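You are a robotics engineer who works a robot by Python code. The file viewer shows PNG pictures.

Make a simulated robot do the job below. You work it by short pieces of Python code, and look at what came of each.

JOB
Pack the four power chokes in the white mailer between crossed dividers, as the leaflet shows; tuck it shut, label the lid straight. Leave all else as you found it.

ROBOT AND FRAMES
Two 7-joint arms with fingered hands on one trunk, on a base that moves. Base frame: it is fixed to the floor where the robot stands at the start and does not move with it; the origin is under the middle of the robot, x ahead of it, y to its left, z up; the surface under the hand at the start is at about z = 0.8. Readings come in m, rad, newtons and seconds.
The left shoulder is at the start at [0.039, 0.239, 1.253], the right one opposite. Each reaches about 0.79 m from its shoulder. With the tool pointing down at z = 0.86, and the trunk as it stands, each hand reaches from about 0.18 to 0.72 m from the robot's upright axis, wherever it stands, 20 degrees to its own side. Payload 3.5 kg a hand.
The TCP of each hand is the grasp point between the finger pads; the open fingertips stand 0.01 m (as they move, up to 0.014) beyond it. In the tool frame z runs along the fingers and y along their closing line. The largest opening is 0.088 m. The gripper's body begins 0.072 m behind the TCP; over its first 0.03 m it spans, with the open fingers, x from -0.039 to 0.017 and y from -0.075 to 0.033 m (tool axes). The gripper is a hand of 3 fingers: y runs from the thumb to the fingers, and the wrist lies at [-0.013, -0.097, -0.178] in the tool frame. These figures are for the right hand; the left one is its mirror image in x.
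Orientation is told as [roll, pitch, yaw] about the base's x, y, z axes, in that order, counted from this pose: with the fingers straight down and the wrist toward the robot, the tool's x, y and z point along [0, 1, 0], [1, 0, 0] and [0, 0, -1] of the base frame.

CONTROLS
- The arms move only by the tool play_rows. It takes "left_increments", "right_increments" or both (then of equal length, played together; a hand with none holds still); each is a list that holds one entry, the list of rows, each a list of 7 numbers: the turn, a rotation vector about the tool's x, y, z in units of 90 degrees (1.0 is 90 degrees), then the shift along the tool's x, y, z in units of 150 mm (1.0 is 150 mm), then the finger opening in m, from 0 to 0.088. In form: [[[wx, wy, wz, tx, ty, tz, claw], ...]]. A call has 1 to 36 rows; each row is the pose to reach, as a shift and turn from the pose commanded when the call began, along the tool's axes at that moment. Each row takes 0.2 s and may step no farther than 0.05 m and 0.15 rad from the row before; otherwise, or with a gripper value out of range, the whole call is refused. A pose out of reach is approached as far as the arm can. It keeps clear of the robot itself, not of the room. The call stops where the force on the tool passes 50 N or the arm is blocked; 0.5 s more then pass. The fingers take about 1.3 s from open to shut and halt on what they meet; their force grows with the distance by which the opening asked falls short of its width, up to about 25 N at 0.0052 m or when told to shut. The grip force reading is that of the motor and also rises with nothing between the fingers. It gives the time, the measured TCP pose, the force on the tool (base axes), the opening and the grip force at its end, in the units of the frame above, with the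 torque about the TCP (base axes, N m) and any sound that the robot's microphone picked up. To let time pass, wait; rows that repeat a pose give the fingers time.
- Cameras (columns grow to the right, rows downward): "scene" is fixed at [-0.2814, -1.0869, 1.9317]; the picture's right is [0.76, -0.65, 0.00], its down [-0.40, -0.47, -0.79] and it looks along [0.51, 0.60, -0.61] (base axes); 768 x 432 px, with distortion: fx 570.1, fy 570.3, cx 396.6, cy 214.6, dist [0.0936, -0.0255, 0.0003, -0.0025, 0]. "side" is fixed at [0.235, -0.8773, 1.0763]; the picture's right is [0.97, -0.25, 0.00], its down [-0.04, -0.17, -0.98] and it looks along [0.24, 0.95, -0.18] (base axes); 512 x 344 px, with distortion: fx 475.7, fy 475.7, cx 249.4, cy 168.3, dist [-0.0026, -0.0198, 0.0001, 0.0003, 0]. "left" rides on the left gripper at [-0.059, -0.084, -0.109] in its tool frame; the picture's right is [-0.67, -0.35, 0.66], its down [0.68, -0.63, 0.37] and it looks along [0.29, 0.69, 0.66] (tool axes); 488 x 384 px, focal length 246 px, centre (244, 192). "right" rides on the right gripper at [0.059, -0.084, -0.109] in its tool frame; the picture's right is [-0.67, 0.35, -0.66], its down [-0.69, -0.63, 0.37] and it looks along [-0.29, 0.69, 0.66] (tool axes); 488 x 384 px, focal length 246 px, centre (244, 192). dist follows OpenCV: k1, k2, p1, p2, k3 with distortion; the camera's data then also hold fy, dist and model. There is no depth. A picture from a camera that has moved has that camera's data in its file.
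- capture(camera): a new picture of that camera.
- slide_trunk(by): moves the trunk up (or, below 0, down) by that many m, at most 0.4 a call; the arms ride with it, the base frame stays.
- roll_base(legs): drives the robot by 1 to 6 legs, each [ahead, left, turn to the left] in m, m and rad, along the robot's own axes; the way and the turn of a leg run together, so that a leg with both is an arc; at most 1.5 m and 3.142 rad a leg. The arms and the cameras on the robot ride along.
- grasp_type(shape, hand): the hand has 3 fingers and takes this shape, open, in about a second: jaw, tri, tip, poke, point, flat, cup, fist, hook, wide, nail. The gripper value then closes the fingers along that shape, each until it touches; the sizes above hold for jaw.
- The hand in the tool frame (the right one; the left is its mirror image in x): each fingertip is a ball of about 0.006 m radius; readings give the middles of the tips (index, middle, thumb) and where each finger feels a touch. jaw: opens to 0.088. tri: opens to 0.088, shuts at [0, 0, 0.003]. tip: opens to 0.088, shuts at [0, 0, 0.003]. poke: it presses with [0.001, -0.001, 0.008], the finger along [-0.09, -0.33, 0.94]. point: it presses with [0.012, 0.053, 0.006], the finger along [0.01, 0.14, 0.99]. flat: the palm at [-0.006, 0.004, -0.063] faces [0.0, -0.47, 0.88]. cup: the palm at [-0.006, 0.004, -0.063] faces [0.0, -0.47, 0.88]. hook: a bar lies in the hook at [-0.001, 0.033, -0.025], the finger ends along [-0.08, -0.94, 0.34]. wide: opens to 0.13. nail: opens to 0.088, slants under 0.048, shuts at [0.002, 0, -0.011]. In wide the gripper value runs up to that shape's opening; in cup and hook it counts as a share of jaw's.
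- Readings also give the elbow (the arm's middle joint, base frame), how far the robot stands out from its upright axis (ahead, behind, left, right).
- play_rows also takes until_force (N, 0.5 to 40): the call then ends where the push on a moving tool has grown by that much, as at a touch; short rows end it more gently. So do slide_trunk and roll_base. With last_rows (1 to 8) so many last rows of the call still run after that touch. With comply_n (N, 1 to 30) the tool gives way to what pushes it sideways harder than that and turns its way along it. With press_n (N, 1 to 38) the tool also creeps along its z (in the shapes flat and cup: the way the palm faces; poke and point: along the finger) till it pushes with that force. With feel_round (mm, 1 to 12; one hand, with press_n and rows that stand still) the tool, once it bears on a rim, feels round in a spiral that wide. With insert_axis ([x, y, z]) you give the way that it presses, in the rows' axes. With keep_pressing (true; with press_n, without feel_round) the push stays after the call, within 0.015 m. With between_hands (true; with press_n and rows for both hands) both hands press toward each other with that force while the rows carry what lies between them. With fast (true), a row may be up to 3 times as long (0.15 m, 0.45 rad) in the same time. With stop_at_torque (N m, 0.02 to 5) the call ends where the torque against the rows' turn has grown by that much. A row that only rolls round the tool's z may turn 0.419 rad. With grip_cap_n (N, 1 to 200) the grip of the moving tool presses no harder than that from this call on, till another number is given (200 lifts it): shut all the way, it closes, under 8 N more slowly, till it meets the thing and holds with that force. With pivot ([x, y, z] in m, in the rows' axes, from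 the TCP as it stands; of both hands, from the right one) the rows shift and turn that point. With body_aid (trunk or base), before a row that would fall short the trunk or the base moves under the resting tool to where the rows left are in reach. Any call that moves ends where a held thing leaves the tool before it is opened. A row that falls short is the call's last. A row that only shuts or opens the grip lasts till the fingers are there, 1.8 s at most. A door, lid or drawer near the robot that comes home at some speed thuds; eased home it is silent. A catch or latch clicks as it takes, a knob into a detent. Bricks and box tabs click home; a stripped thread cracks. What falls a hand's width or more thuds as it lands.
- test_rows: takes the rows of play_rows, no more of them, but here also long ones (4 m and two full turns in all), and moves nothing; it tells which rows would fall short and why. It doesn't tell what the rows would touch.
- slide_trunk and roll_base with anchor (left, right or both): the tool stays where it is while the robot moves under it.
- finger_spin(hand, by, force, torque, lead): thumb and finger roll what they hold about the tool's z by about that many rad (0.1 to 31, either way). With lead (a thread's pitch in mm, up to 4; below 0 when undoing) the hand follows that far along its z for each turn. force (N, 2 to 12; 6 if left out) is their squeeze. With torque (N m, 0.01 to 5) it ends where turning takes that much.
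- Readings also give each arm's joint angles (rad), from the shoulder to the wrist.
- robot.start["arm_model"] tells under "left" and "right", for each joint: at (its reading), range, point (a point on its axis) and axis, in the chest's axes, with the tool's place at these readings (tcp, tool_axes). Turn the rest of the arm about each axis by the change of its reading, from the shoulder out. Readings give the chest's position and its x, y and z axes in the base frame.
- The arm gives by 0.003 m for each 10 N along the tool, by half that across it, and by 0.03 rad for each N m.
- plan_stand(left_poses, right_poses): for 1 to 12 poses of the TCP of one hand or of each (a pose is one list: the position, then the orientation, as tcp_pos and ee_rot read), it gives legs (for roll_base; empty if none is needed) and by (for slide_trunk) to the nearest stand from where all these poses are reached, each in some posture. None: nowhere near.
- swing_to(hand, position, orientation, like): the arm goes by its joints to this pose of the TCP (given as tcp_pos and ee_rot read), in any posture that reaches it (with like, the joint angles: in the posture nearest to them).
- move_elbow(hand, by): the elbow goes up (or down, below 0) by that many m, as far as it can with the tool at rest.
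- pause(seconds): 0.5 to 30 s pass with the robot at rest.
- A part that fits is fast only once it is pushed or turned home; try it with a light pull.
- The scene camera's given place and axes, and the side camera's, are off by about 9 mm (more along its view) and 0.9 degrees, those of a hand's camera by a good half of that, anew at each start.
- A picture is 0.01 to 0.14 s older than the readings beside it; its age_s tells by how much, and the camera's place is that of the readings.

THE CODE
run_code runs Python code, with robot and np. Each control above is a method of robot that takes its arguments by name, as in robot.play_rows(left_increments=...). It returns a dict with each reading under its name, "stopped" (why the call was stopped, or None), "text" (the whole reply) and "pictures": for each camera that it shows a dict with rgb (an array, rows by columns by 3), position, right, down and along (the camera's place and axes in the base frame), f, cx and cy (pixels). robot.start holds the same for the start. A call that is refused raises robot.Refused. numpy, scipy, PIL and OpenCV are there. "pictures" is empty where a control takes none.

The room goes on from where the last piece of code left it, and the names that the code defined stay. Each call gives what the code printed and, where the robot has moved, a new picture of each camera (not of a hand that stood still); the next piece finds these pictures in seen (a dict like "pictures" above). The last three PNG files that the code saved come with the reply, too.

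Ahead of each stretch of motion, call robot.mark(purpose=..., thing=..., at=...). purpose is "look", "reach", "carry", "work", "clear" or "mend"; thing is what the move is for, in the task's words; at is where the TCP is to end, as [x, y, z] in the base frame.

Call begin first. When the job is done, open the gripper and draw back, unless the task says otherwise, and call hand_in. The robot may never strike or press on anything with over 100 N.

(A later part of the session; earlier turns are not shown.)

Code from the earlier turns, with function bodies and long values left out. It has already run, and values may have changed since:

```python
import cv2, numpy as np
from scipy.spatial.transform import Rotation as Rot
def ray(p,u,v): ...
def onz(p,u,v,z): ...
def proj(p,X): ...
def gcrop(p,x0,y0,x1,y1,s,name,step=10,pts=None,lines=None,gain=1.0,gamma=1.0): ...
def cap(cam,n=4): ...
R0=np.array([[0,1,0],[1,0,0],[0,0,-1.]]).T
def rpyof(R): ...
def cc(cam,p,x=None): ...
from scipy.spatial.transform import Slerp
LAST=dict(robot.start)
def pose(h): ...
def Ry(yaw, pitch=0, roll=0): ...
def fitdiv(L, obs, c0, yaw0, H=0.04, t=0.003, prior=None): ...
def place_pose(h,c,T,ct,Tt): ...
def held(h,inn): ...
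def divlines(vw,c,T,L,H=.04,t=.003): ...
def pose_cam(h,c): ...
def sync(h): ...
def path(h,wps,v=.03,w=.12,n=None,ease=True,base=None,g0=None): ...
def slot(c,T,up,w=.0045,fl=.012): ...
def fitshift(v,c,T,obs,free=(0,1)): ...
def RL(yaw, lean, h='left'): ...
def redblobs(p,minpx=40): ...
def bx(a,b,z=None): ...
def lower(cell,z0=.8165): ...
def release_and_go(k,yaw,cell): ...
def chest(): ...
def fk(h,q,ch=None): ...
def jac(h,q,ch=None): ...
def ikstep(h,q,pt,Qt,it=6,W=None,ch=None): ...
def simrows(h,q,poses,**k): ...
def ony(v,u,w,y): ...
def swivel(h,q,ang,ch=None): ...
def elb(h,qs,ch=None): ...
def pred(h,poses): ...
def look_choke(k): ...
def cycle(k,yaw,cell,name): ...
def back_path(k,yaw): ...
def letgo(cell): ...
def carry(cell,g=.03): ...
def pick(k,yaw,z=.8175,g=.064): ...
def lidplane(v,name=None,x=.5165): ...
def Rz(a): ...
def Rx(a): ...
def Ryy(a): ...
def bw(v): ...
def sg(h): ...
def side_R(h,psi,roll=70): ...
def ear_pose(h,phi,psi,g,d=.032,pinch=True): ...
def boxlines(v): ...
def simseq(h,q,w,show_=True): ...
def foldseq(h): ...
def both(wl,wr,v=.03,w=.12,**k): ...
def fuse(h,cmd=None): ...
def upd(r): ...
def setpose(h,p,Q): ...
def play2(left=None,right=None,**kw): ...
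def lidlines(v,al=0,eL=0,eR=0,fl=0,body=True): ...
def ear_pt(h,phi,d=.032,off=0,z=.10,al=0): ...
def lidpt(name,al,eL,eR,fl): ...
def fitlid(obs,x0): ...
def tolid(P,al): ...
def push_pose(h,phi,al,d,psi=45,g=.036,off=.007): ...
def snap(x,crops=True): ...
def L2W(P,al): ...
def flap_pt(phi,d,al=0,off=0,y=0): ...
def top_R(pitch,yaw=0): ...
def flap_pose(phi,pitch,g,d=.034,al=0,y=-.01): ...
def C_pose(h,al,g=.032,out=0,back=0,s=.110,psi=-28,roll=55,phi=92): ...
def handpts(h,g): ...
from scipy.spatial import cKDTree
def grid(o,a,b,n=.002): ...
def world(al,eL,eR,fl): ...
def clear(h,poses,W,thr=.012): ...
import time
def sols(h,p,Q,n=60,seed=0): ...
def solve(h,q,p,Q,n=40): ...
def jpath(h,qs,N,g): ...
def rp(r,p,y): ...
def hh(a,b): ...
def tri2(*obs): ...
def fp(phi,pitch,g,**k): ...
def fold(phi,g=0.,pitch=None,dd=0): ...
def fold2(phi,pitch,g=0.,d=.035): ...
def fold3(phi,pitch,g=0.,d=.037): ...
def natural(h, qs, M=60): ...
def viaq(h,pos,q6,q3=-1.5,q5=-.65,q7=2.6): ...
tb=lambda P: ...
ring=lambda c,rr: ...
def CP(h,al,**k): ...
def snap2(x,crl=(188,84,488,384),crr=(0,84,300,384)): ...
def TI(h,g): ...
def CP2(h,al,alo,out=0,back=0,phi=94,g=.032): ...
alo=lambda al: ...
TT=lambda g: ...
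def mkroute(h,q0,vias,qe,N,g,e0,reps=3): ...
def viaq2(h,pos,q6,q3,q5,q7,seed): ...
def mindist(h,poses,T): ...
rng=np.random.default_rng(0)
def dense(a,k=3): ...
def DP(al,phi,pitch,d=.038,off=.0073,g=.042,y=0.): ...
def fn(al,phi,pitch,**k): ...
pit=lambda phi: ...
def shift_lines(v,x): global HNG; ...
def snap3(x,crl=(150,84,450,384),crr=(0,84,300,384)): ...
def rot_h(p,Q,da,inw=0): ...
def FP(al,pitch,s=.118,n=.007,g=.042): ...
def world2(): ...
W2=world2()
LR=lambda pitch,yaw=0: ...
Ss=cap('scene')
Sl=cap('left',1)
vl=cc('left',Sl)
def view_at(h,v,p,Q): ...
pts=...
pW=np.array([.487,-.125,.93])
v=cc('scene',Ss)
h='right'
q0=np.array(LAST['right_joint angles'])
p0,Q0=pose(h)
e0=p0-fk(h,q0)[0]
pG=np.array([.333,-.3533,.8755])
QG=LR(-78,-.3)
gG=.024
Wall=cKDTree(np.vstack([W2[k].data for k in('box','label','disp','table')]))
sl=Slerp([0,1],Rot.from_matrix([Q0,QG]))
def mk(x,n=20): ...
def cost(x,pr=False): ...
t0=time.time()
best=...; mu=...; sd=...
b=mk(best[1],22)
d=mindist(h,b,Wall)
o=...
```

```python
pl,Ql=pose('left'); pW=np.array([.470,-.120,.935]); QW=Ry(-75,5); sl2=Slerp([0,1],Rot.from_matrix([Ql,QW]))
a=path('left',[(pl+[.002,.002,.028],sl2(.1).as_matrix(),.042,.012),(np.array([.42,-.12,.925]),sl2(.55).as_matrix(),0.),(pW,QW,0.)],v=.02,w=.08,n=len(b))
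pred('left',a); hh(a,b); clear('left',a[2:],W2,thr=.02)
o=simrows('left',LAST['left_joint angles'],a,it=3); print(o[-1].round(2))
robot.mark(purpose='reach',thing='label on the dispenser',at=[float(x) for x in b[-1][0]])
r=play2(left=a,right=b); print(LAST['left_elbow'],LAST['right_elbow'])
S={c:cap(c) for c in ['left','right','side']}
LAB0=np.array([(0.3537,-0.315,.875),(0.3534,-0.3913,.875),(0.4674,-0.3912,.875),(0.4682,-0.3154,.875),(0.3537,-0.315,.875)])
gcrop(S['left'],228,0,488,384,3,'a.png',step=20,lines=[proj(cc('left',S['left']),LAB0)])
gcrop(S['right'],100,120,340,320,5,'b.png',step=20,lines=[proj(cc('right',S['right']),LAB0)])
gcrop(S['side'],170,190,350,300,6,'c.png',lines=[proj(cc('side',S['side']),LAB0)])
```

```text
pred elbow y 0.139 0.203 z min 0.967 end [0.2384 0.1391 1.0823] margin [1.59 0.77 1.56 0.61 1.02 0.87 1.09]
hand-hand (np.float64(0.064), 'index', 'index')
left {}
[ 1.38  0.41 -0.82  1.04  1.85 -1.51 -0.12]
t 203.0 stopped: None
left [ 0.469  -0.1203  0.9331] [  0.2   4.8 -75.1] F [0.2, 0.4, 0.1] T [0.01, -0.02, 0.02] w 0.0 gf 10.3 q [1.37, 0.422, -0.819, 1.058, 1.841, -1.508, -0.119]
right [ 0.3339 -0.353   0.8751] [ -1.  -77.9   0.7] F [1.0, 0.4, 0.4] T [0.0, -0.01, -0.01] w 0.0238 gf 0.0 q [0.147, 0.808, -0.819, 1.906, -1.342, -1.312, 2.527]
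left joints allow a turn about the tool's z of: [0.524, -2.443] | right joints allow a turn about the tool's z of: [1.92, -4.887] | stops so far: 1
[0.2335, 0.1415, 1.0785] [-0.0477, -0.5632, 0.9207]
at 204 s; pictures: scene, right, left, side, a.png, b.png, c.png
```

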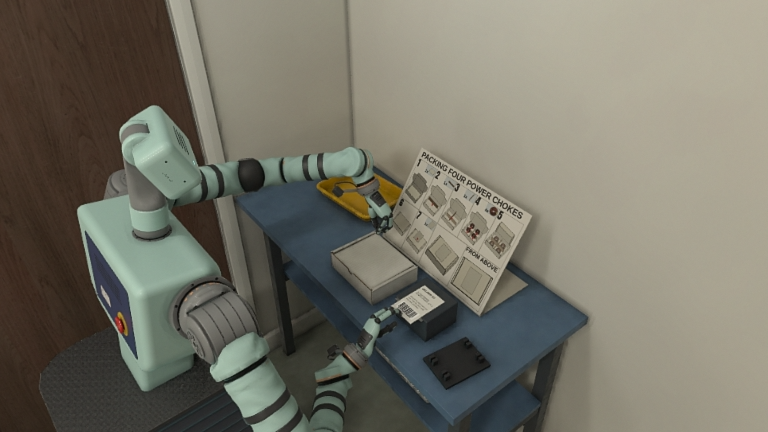

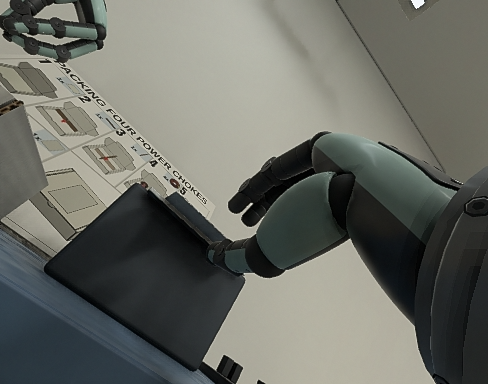

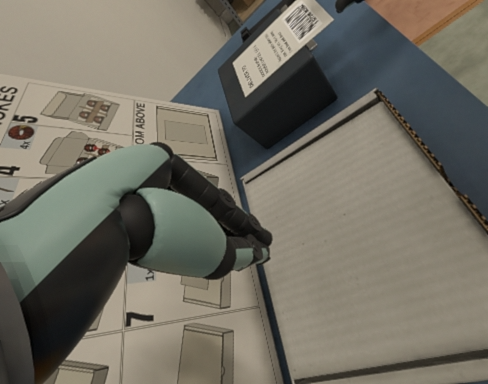

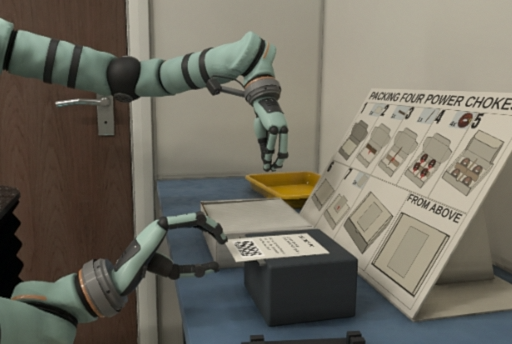

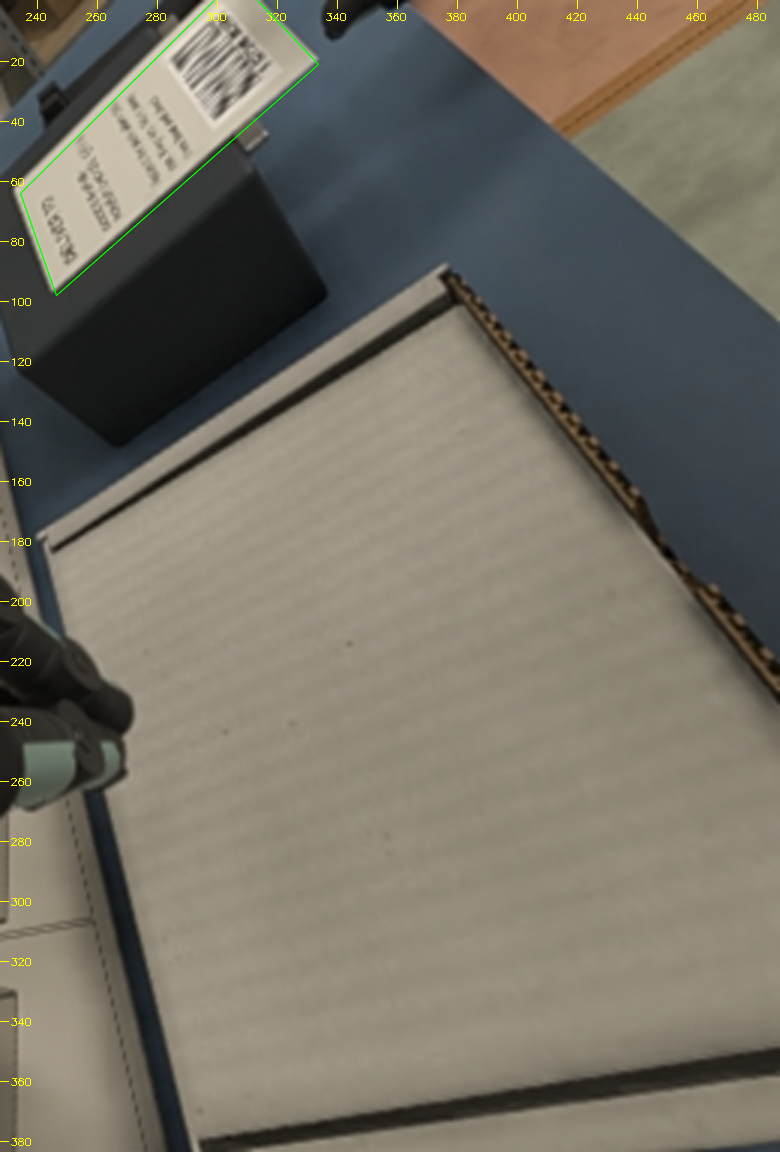

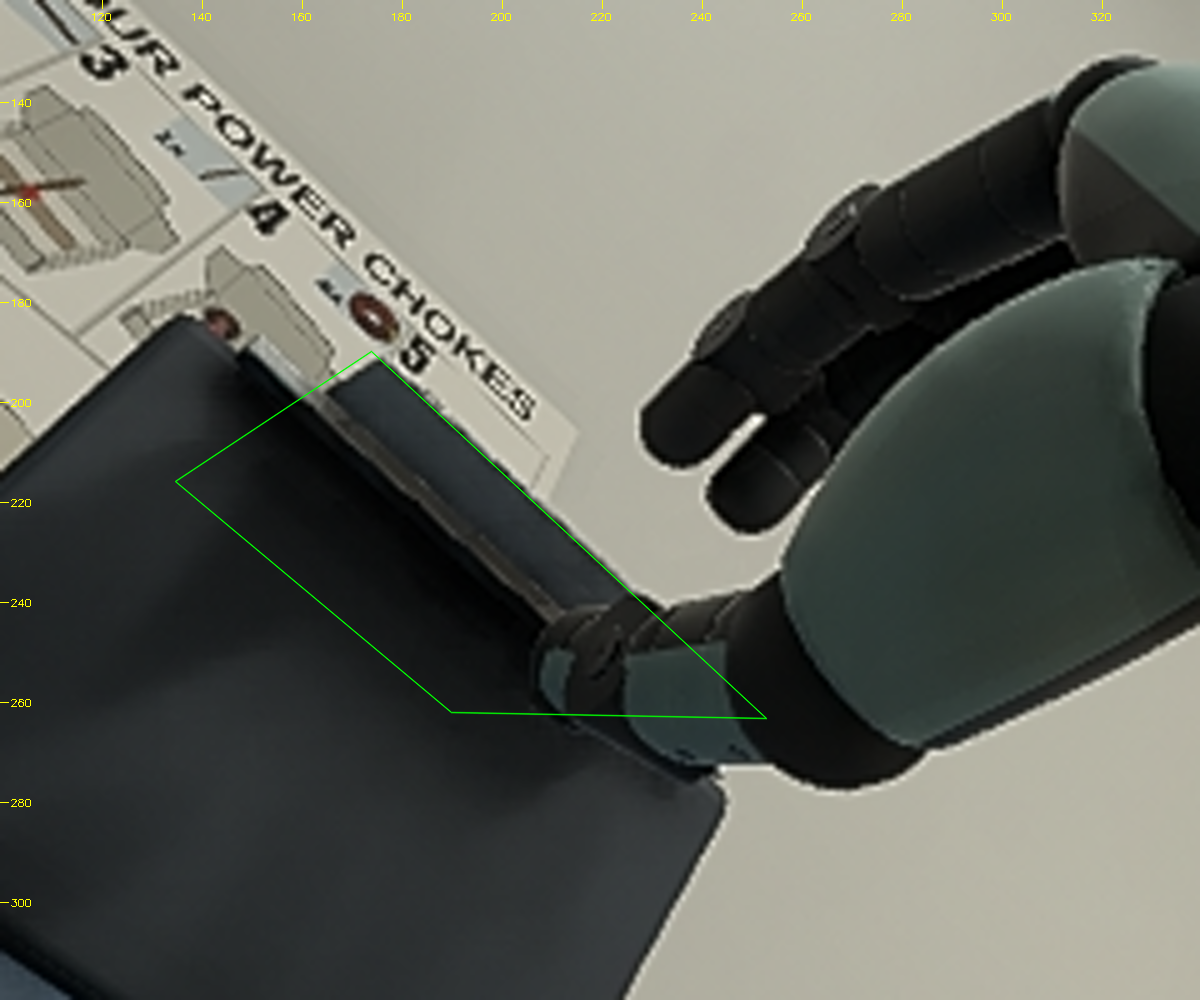

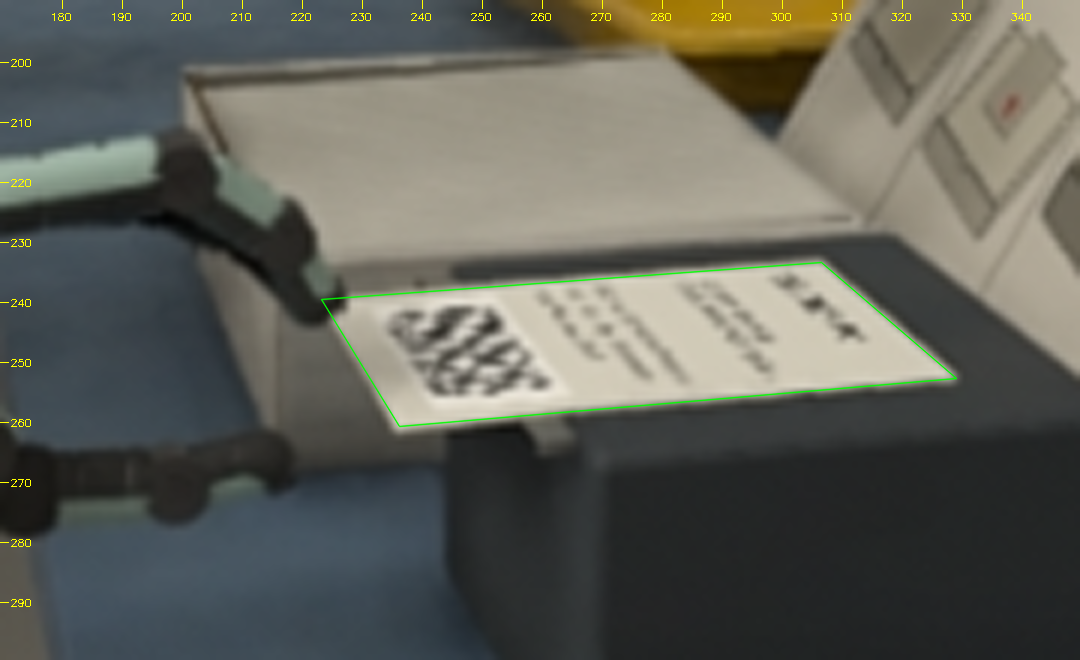

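```python
S8=S
pP=np.array([.3635,-.3533,.8762])
robot.mark(purpose='reach',thing='label on the dispenser',at=[float(x) for x in pP])
b=path('right',[(pP,QG,gG)],v=.008)+[(pP,QG,0.)]*3
r=play2(right=b,grip_cap_n=10); print([l for l in r['text'].split('\n') if 'mean' in l or 'fingertips' in l])
def snap4(Lb,crl=(228,0,488,384),crr=(100,120,340,320),crs=(170,170,350,300)):
    S={c:cap(c) for c in ['left','right','side']}
    gcrop(S['left'],*crl,3,'a.png',step=20,lines=[proj(cc('left',S['left']),L) for L in Lb])
    gcrop(S['right'],*crr,5,'b.png',step=20,lines=[proj(cc('right',S['right']),L) for L in Lb],gamma=.8)
    gcrop(S['side'],*crs,6,'c.png',lines=[proj(cc('side',S['side']),L) for L in Lb]); return S
S=snap4([LAB0])
```

```text
t 207.6 stopped: None
right [ 0.3631 -0.3533  0.8756] [ -1.3 -77.9   1.1] F [-0.7, 1.0, 0.3] T [-0.04, -0.03, -0.02] w 0.0 gf 10.1 q [0.218, 0.78, -0.803, 1.834, -1.326, -1.267, 2.525]
left_mean force: [0.08, 0.15, -0.11] | right_mean force: [-0.57, 0.12, 0.42] | right_touch: [[0.0055, 0.0012, 0.003], [-0.0098, 0.0009, 0.0048], [-0.0002, 0.001, 0.0019]] | right joints allow a turn about the tool's z of: [1.92, -5.061] | stops so far: 1
['left_mean force: [0.08, 0.15, -0.11]', 'left_fingertips: [[-0.0044, 0.001, 0.0022], [0.0093, 0.0016, 0.003], [0.0013, -0.0041, 0.0032]]', 'right_mean force: [-0.57, 0.12, 0.42]', 'right_fingertips: [[0.005, 0.005, 0.0035], [-0.0095, 0.005, 0.0038], [-0.0002, -0.0046, 0.0033]]']
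at 209 s; pictures: scene, right, side, a.png, b.png, c.png
```

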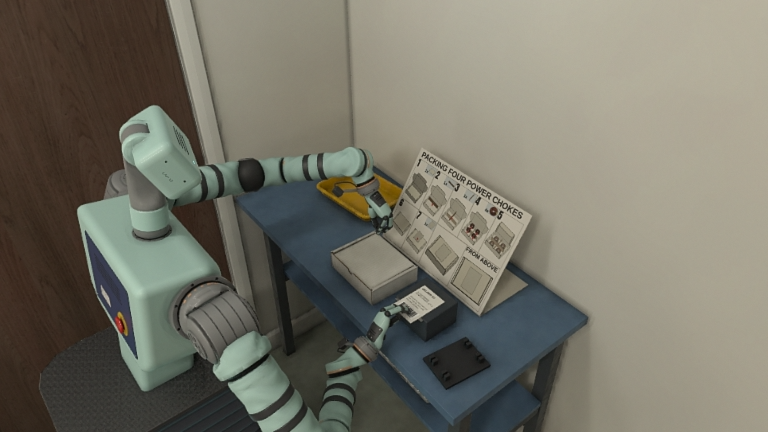

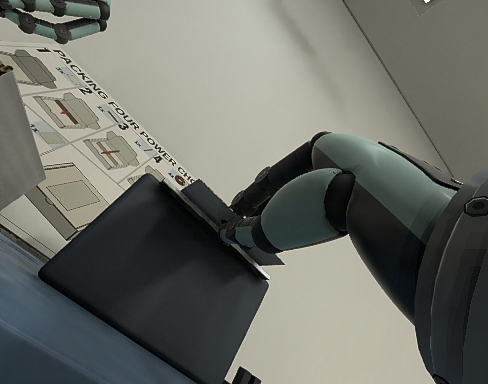

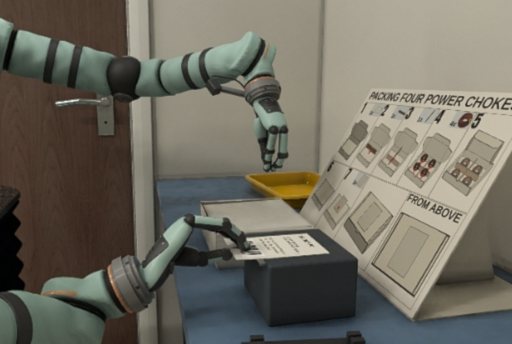

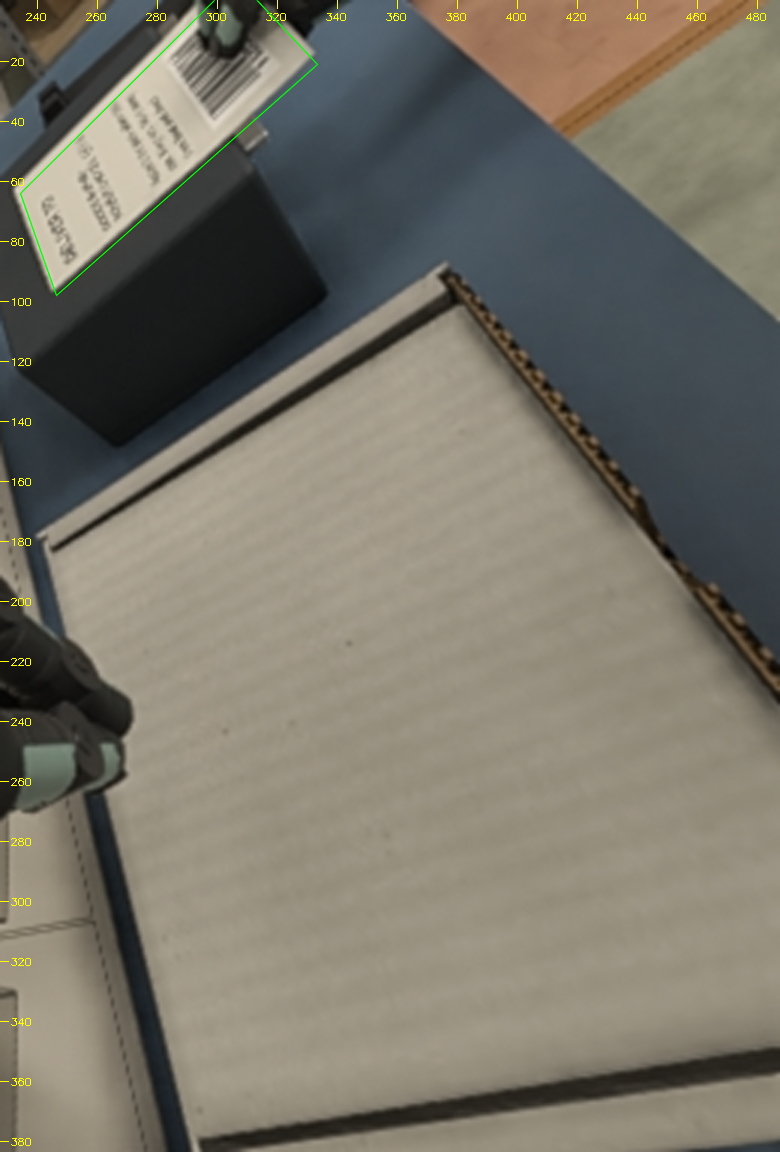

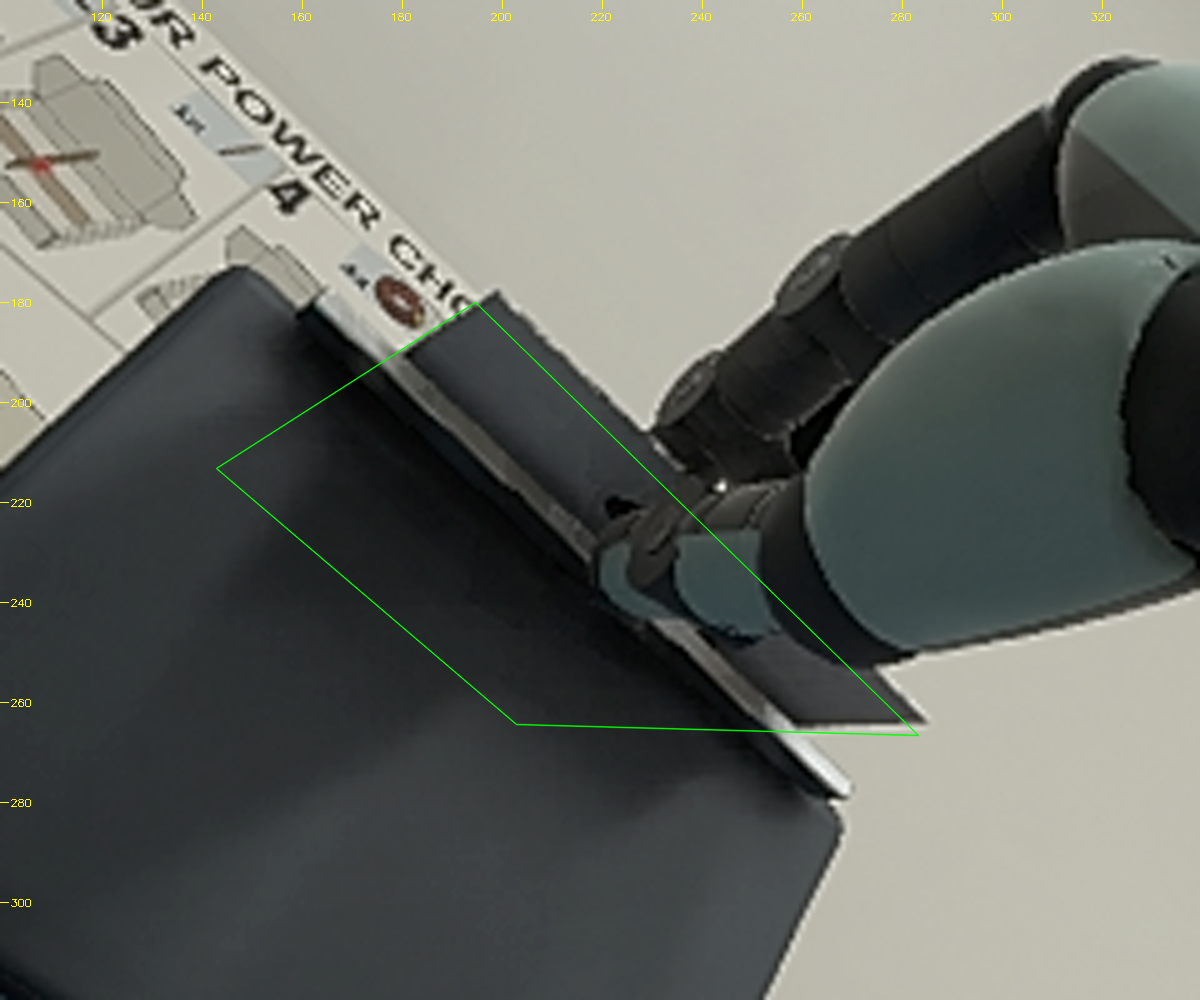

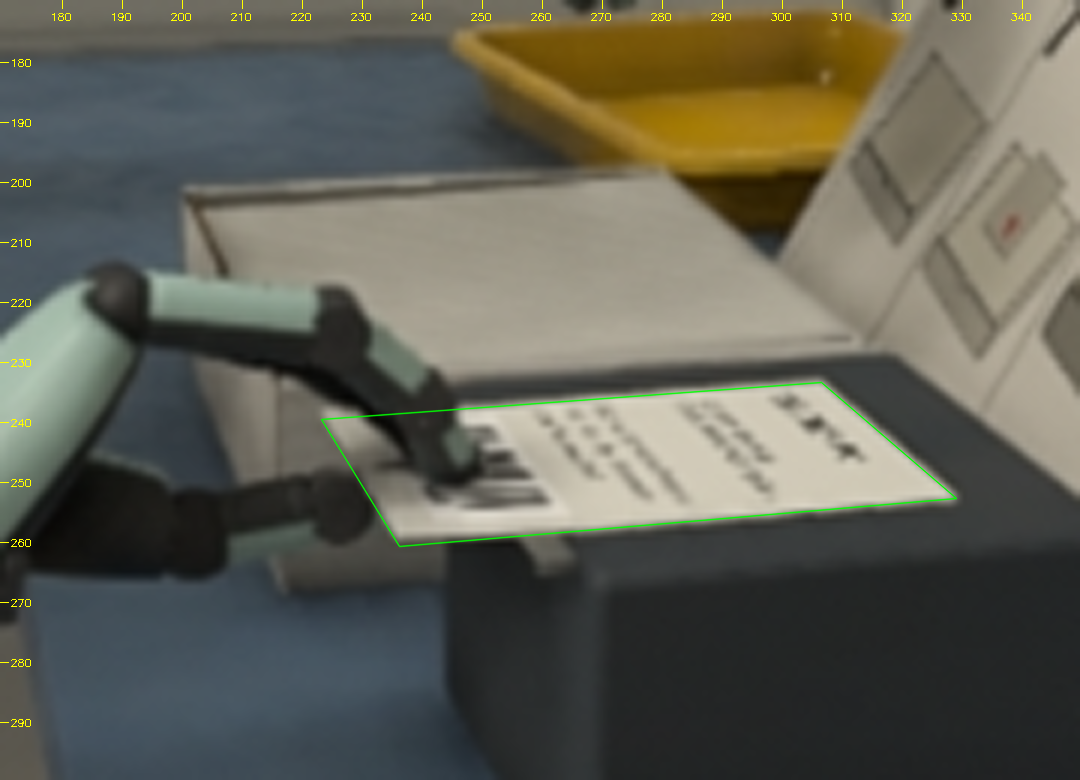

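```python
pr_,Qr=pose('right'); piv=np.array([.468,pr_[1],.875])
def peel(a_,dx,dz):
    Rr=Ryy(a_); return piv+Rr@(pr_-piv)+[dx,0,dz],Rr@Qr,0.
b=[peel(*x) for x in((.8,-.0005,0),(2.5,-.002,0),(4.5,-.005,.0005),(6.5,-.009,.002),(8.5,-.013,.005),(10,-.017,.009),(11,-.020,.013),(11.5,-.021,.015))]
print(b[-1][0],np.degrees(rpyof(b[-1][1])))
robot.mark(purpose='work',thing='label: peel it off the dispenser',at=[float(x) for x in b[-1][0]])
r=play2(right=b,until_force=6)
LT=(LAB0+[0,0,.0]-pr_)@Qr   # label corners in the tool frame, as taken
p,Q=pose('right'); S=snap4([p+LT@Q.T])
```

```text
[ 0.3451 -0.3534  0.9117] [ -0.6851 -66.4104   0.4795]
t 211.2 stopped: None
right [ 0.3441 -0.3529  0.9118] [ -0.4 -66.7   0.2] F [-1.0, -0.3, -0.3] T [0.01, -0.01, -0.01] w 0.0 gf 10.3 q [0.162, 0.904, -0.731, 2.159, -0.96, -1.168, 2.15]
right_touch: [[0.0049, 0.002, 0.003], [-0.0084, -0.0008, 0.0044], [-0.0002, 0.0006, 0.0035]] | right joints allow a turn about the tool's z of: [1.745, -5.236] | stops so far: 1
at 212 s; pictures: scene, right, side, a.png, b.png, c.png
```

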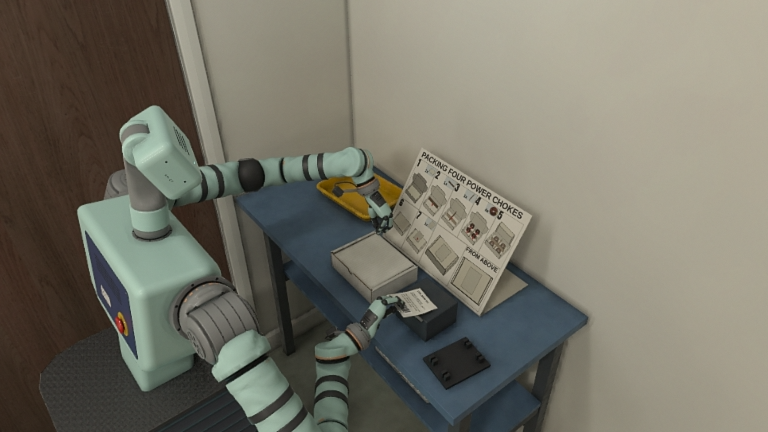

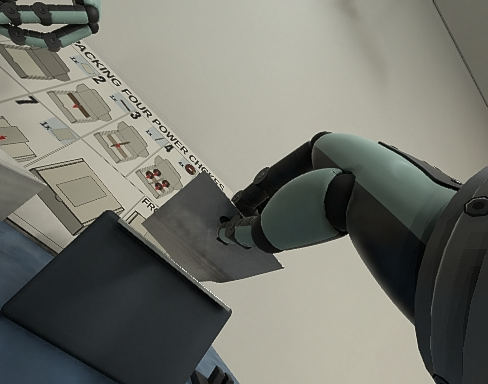

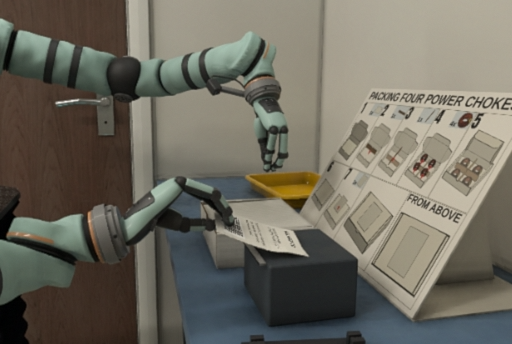

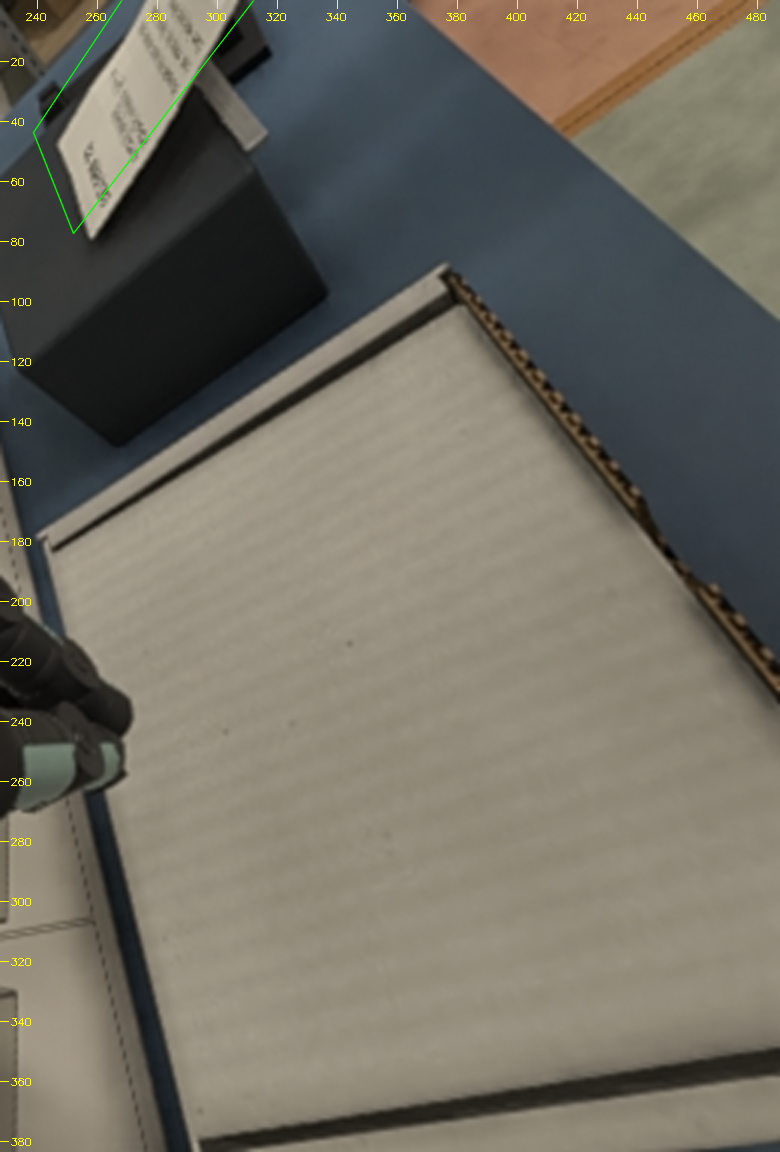

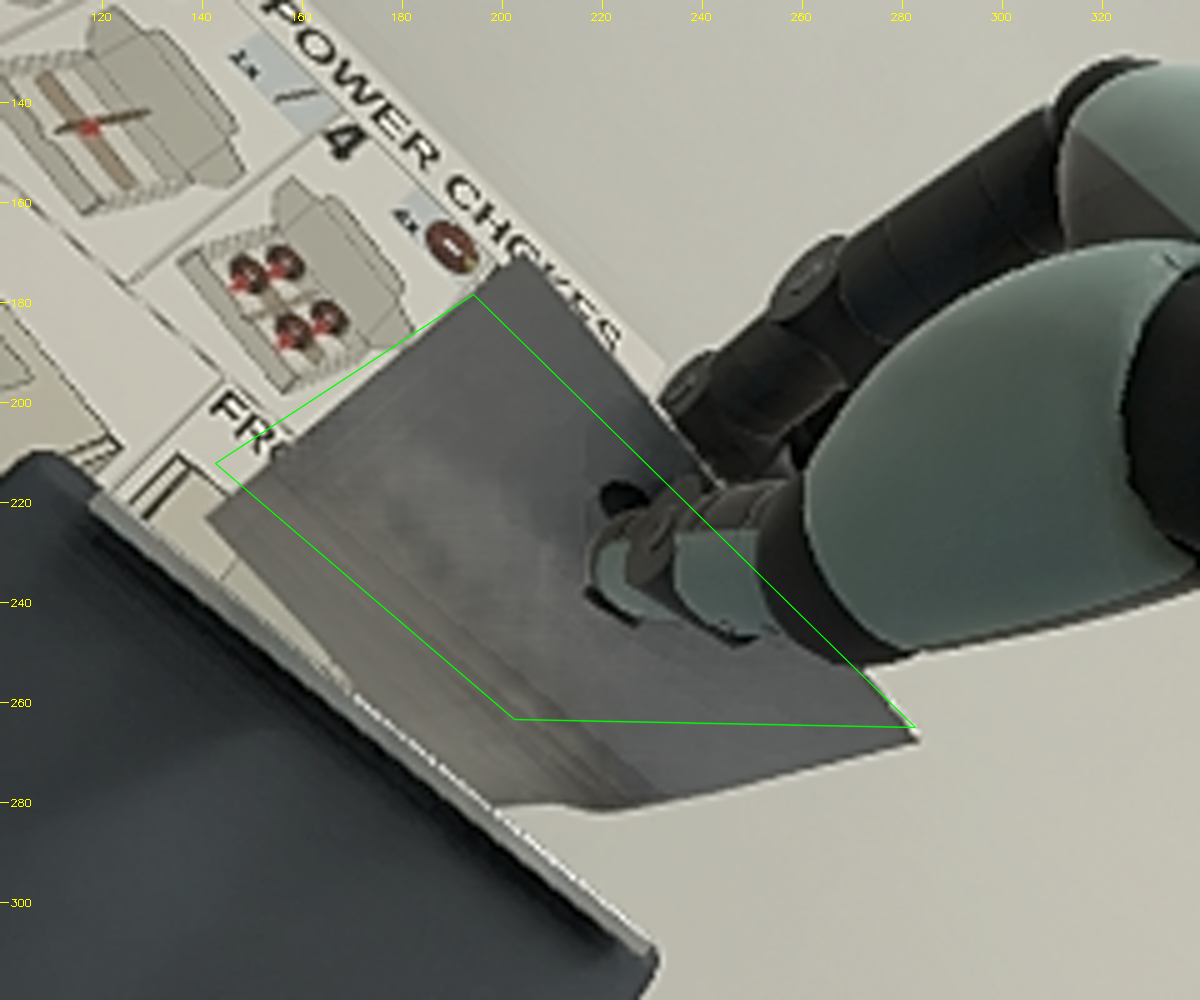

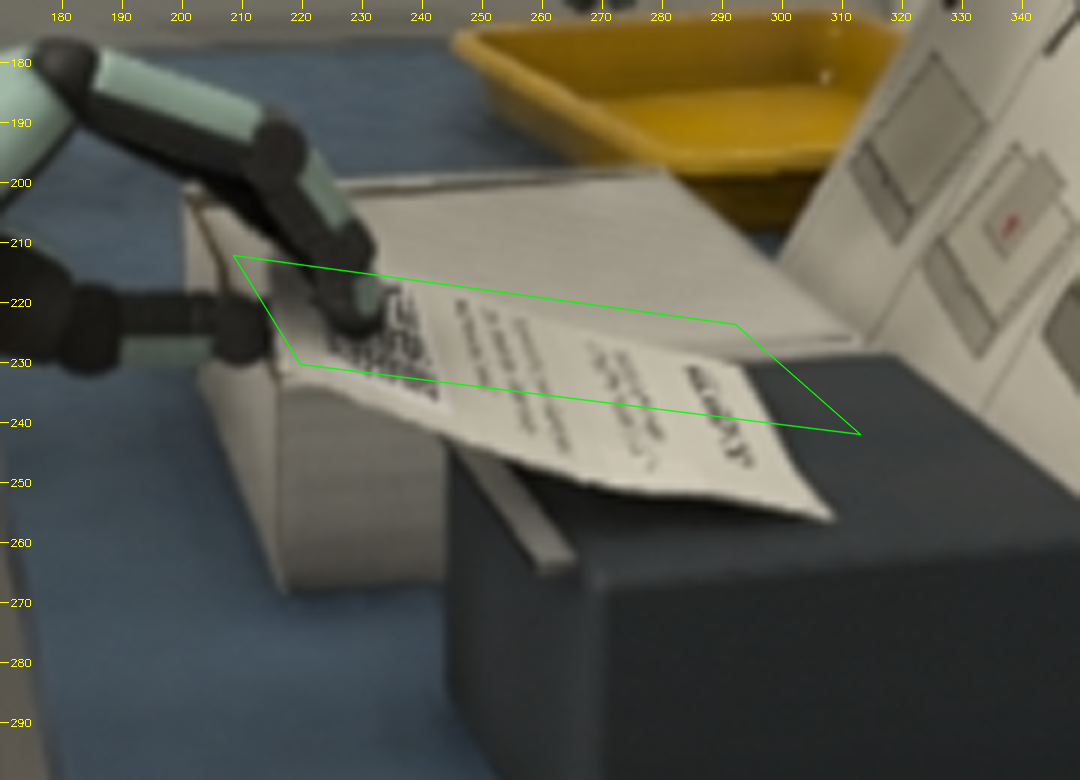

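```python
Sc=cap('scene',6)
gcrop(S['side'],200,200,320,270,10,'c.png',step=10); gcrop(S['right'],130,155,300,295,7,'b.png',step=10,gamma=.7); gcrop(Sc,380,275,450,330,14,'a.png',step=10)
vl,vr,vs=cc('left',S['left']),cc('right',S['right']),cc('side',S['side'])
for n,o in [('farL',((vl,(258,78.7)),(vr,(141,223)),(vs,(293.5,230)))),('farR',((vl,(247,47.5)),(vs,(309,256)))),('nearR',((vr,(283.5,267.5)),(vs,(217,233))))]:
    P,res=tri2(*o); print(n,P.round(4),((P-p)@Q).round(4),res)
print(LT.round(4))
```

```text
farL [ 0.4456 -0.3211  0.8819] [0.0331 0.0129 0.104 ] [-1.7 -0.3 -0.5  0.1 -1.4  0.8]
farR [ 0.4411 -0.3961  0.8753] [-0.042   0.0051  0.1029] [ 1.1 -0.2  0.8 -0.5]
nearR [ 0.3315 -0.391   0.9105] [-0.0374 -0.0061 -0.0117] [-0.2  0.5 -0.1 -1.1]
[[ 0.0384 -0.0029 -0.0098]
 [-0.0379 -0.0032 -0.0098]
 [-0.0374  0.0206  0.1017]
 [ 0.0384  0.0211  0.1021]
 [ 0.0384 -0.0029 -0.0098]]
at 215 s; pictures: c.png, b.png, a.png
```

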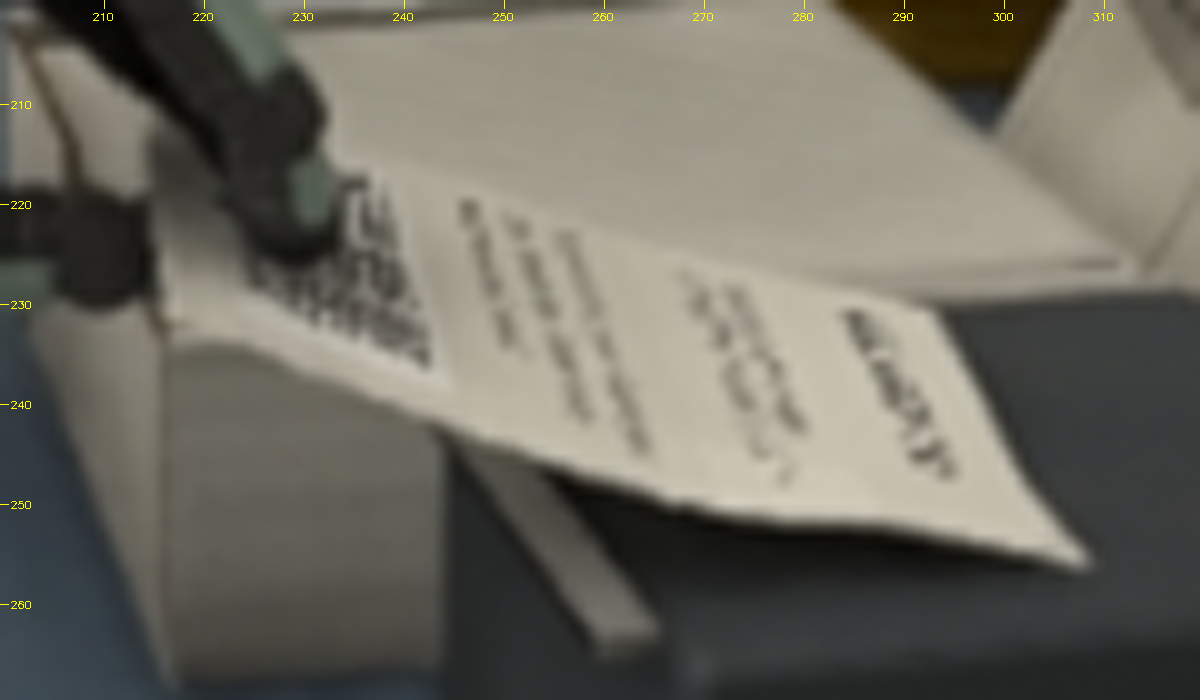

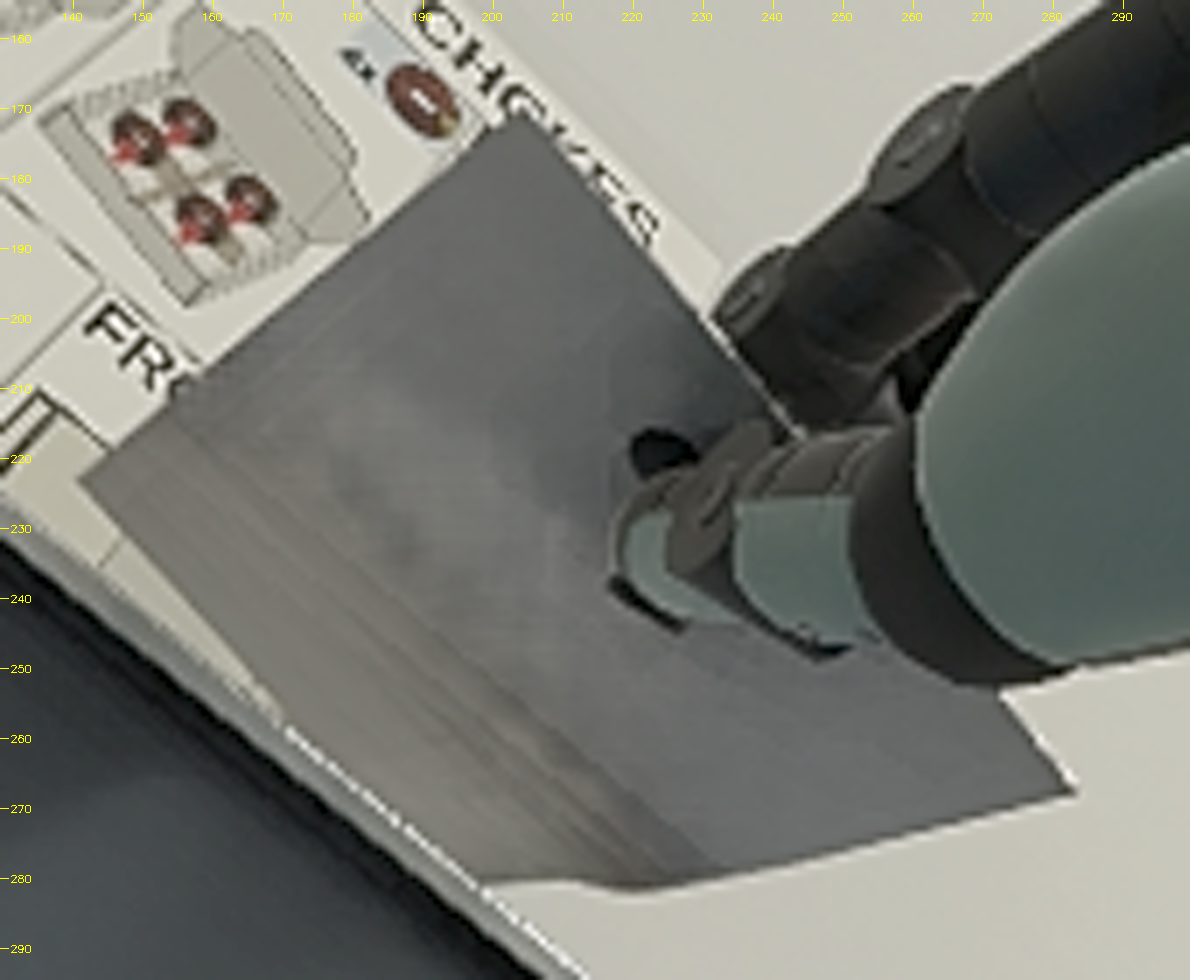

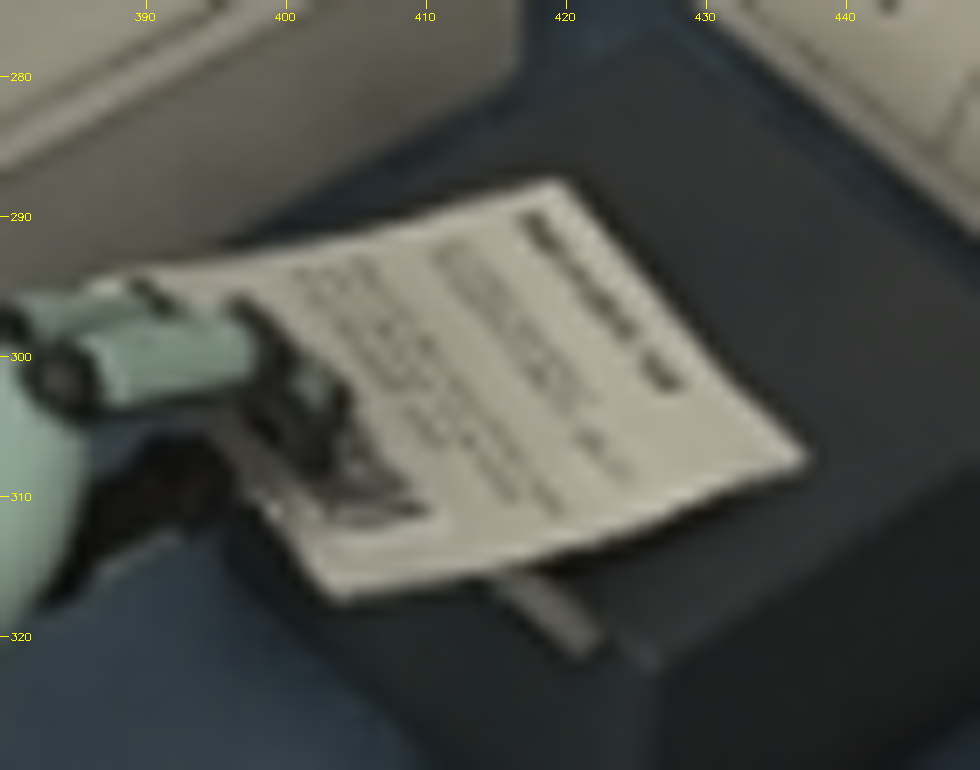

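```python
Sl=cap('left',8); vl=cc('left',Sl)
gcrop(Sl,230,75,400,205,7,'a.png',step=10); gcrop(Sl,270,320,488,384,5,'b.png',step=10); gcrop(Sl,400,130,488,250,8,'c.png',step=10)
o,d=ray(vr,204.5,169.5); o=(o-p)@Q; d=d@Q
for xx in(.036,.0375,.039): print('nearL',(o+d*(xx-o[0])/d[0]).round(4))
```

```text
nearL [ 0.036   0.0142 -0.0023]
nearL [ 0.0375  0.0051 -0.012 ]
nearL [ 0.039  -0.004  -0.0216]
at 218 s; pictures: a.png, b.png, c.png
```

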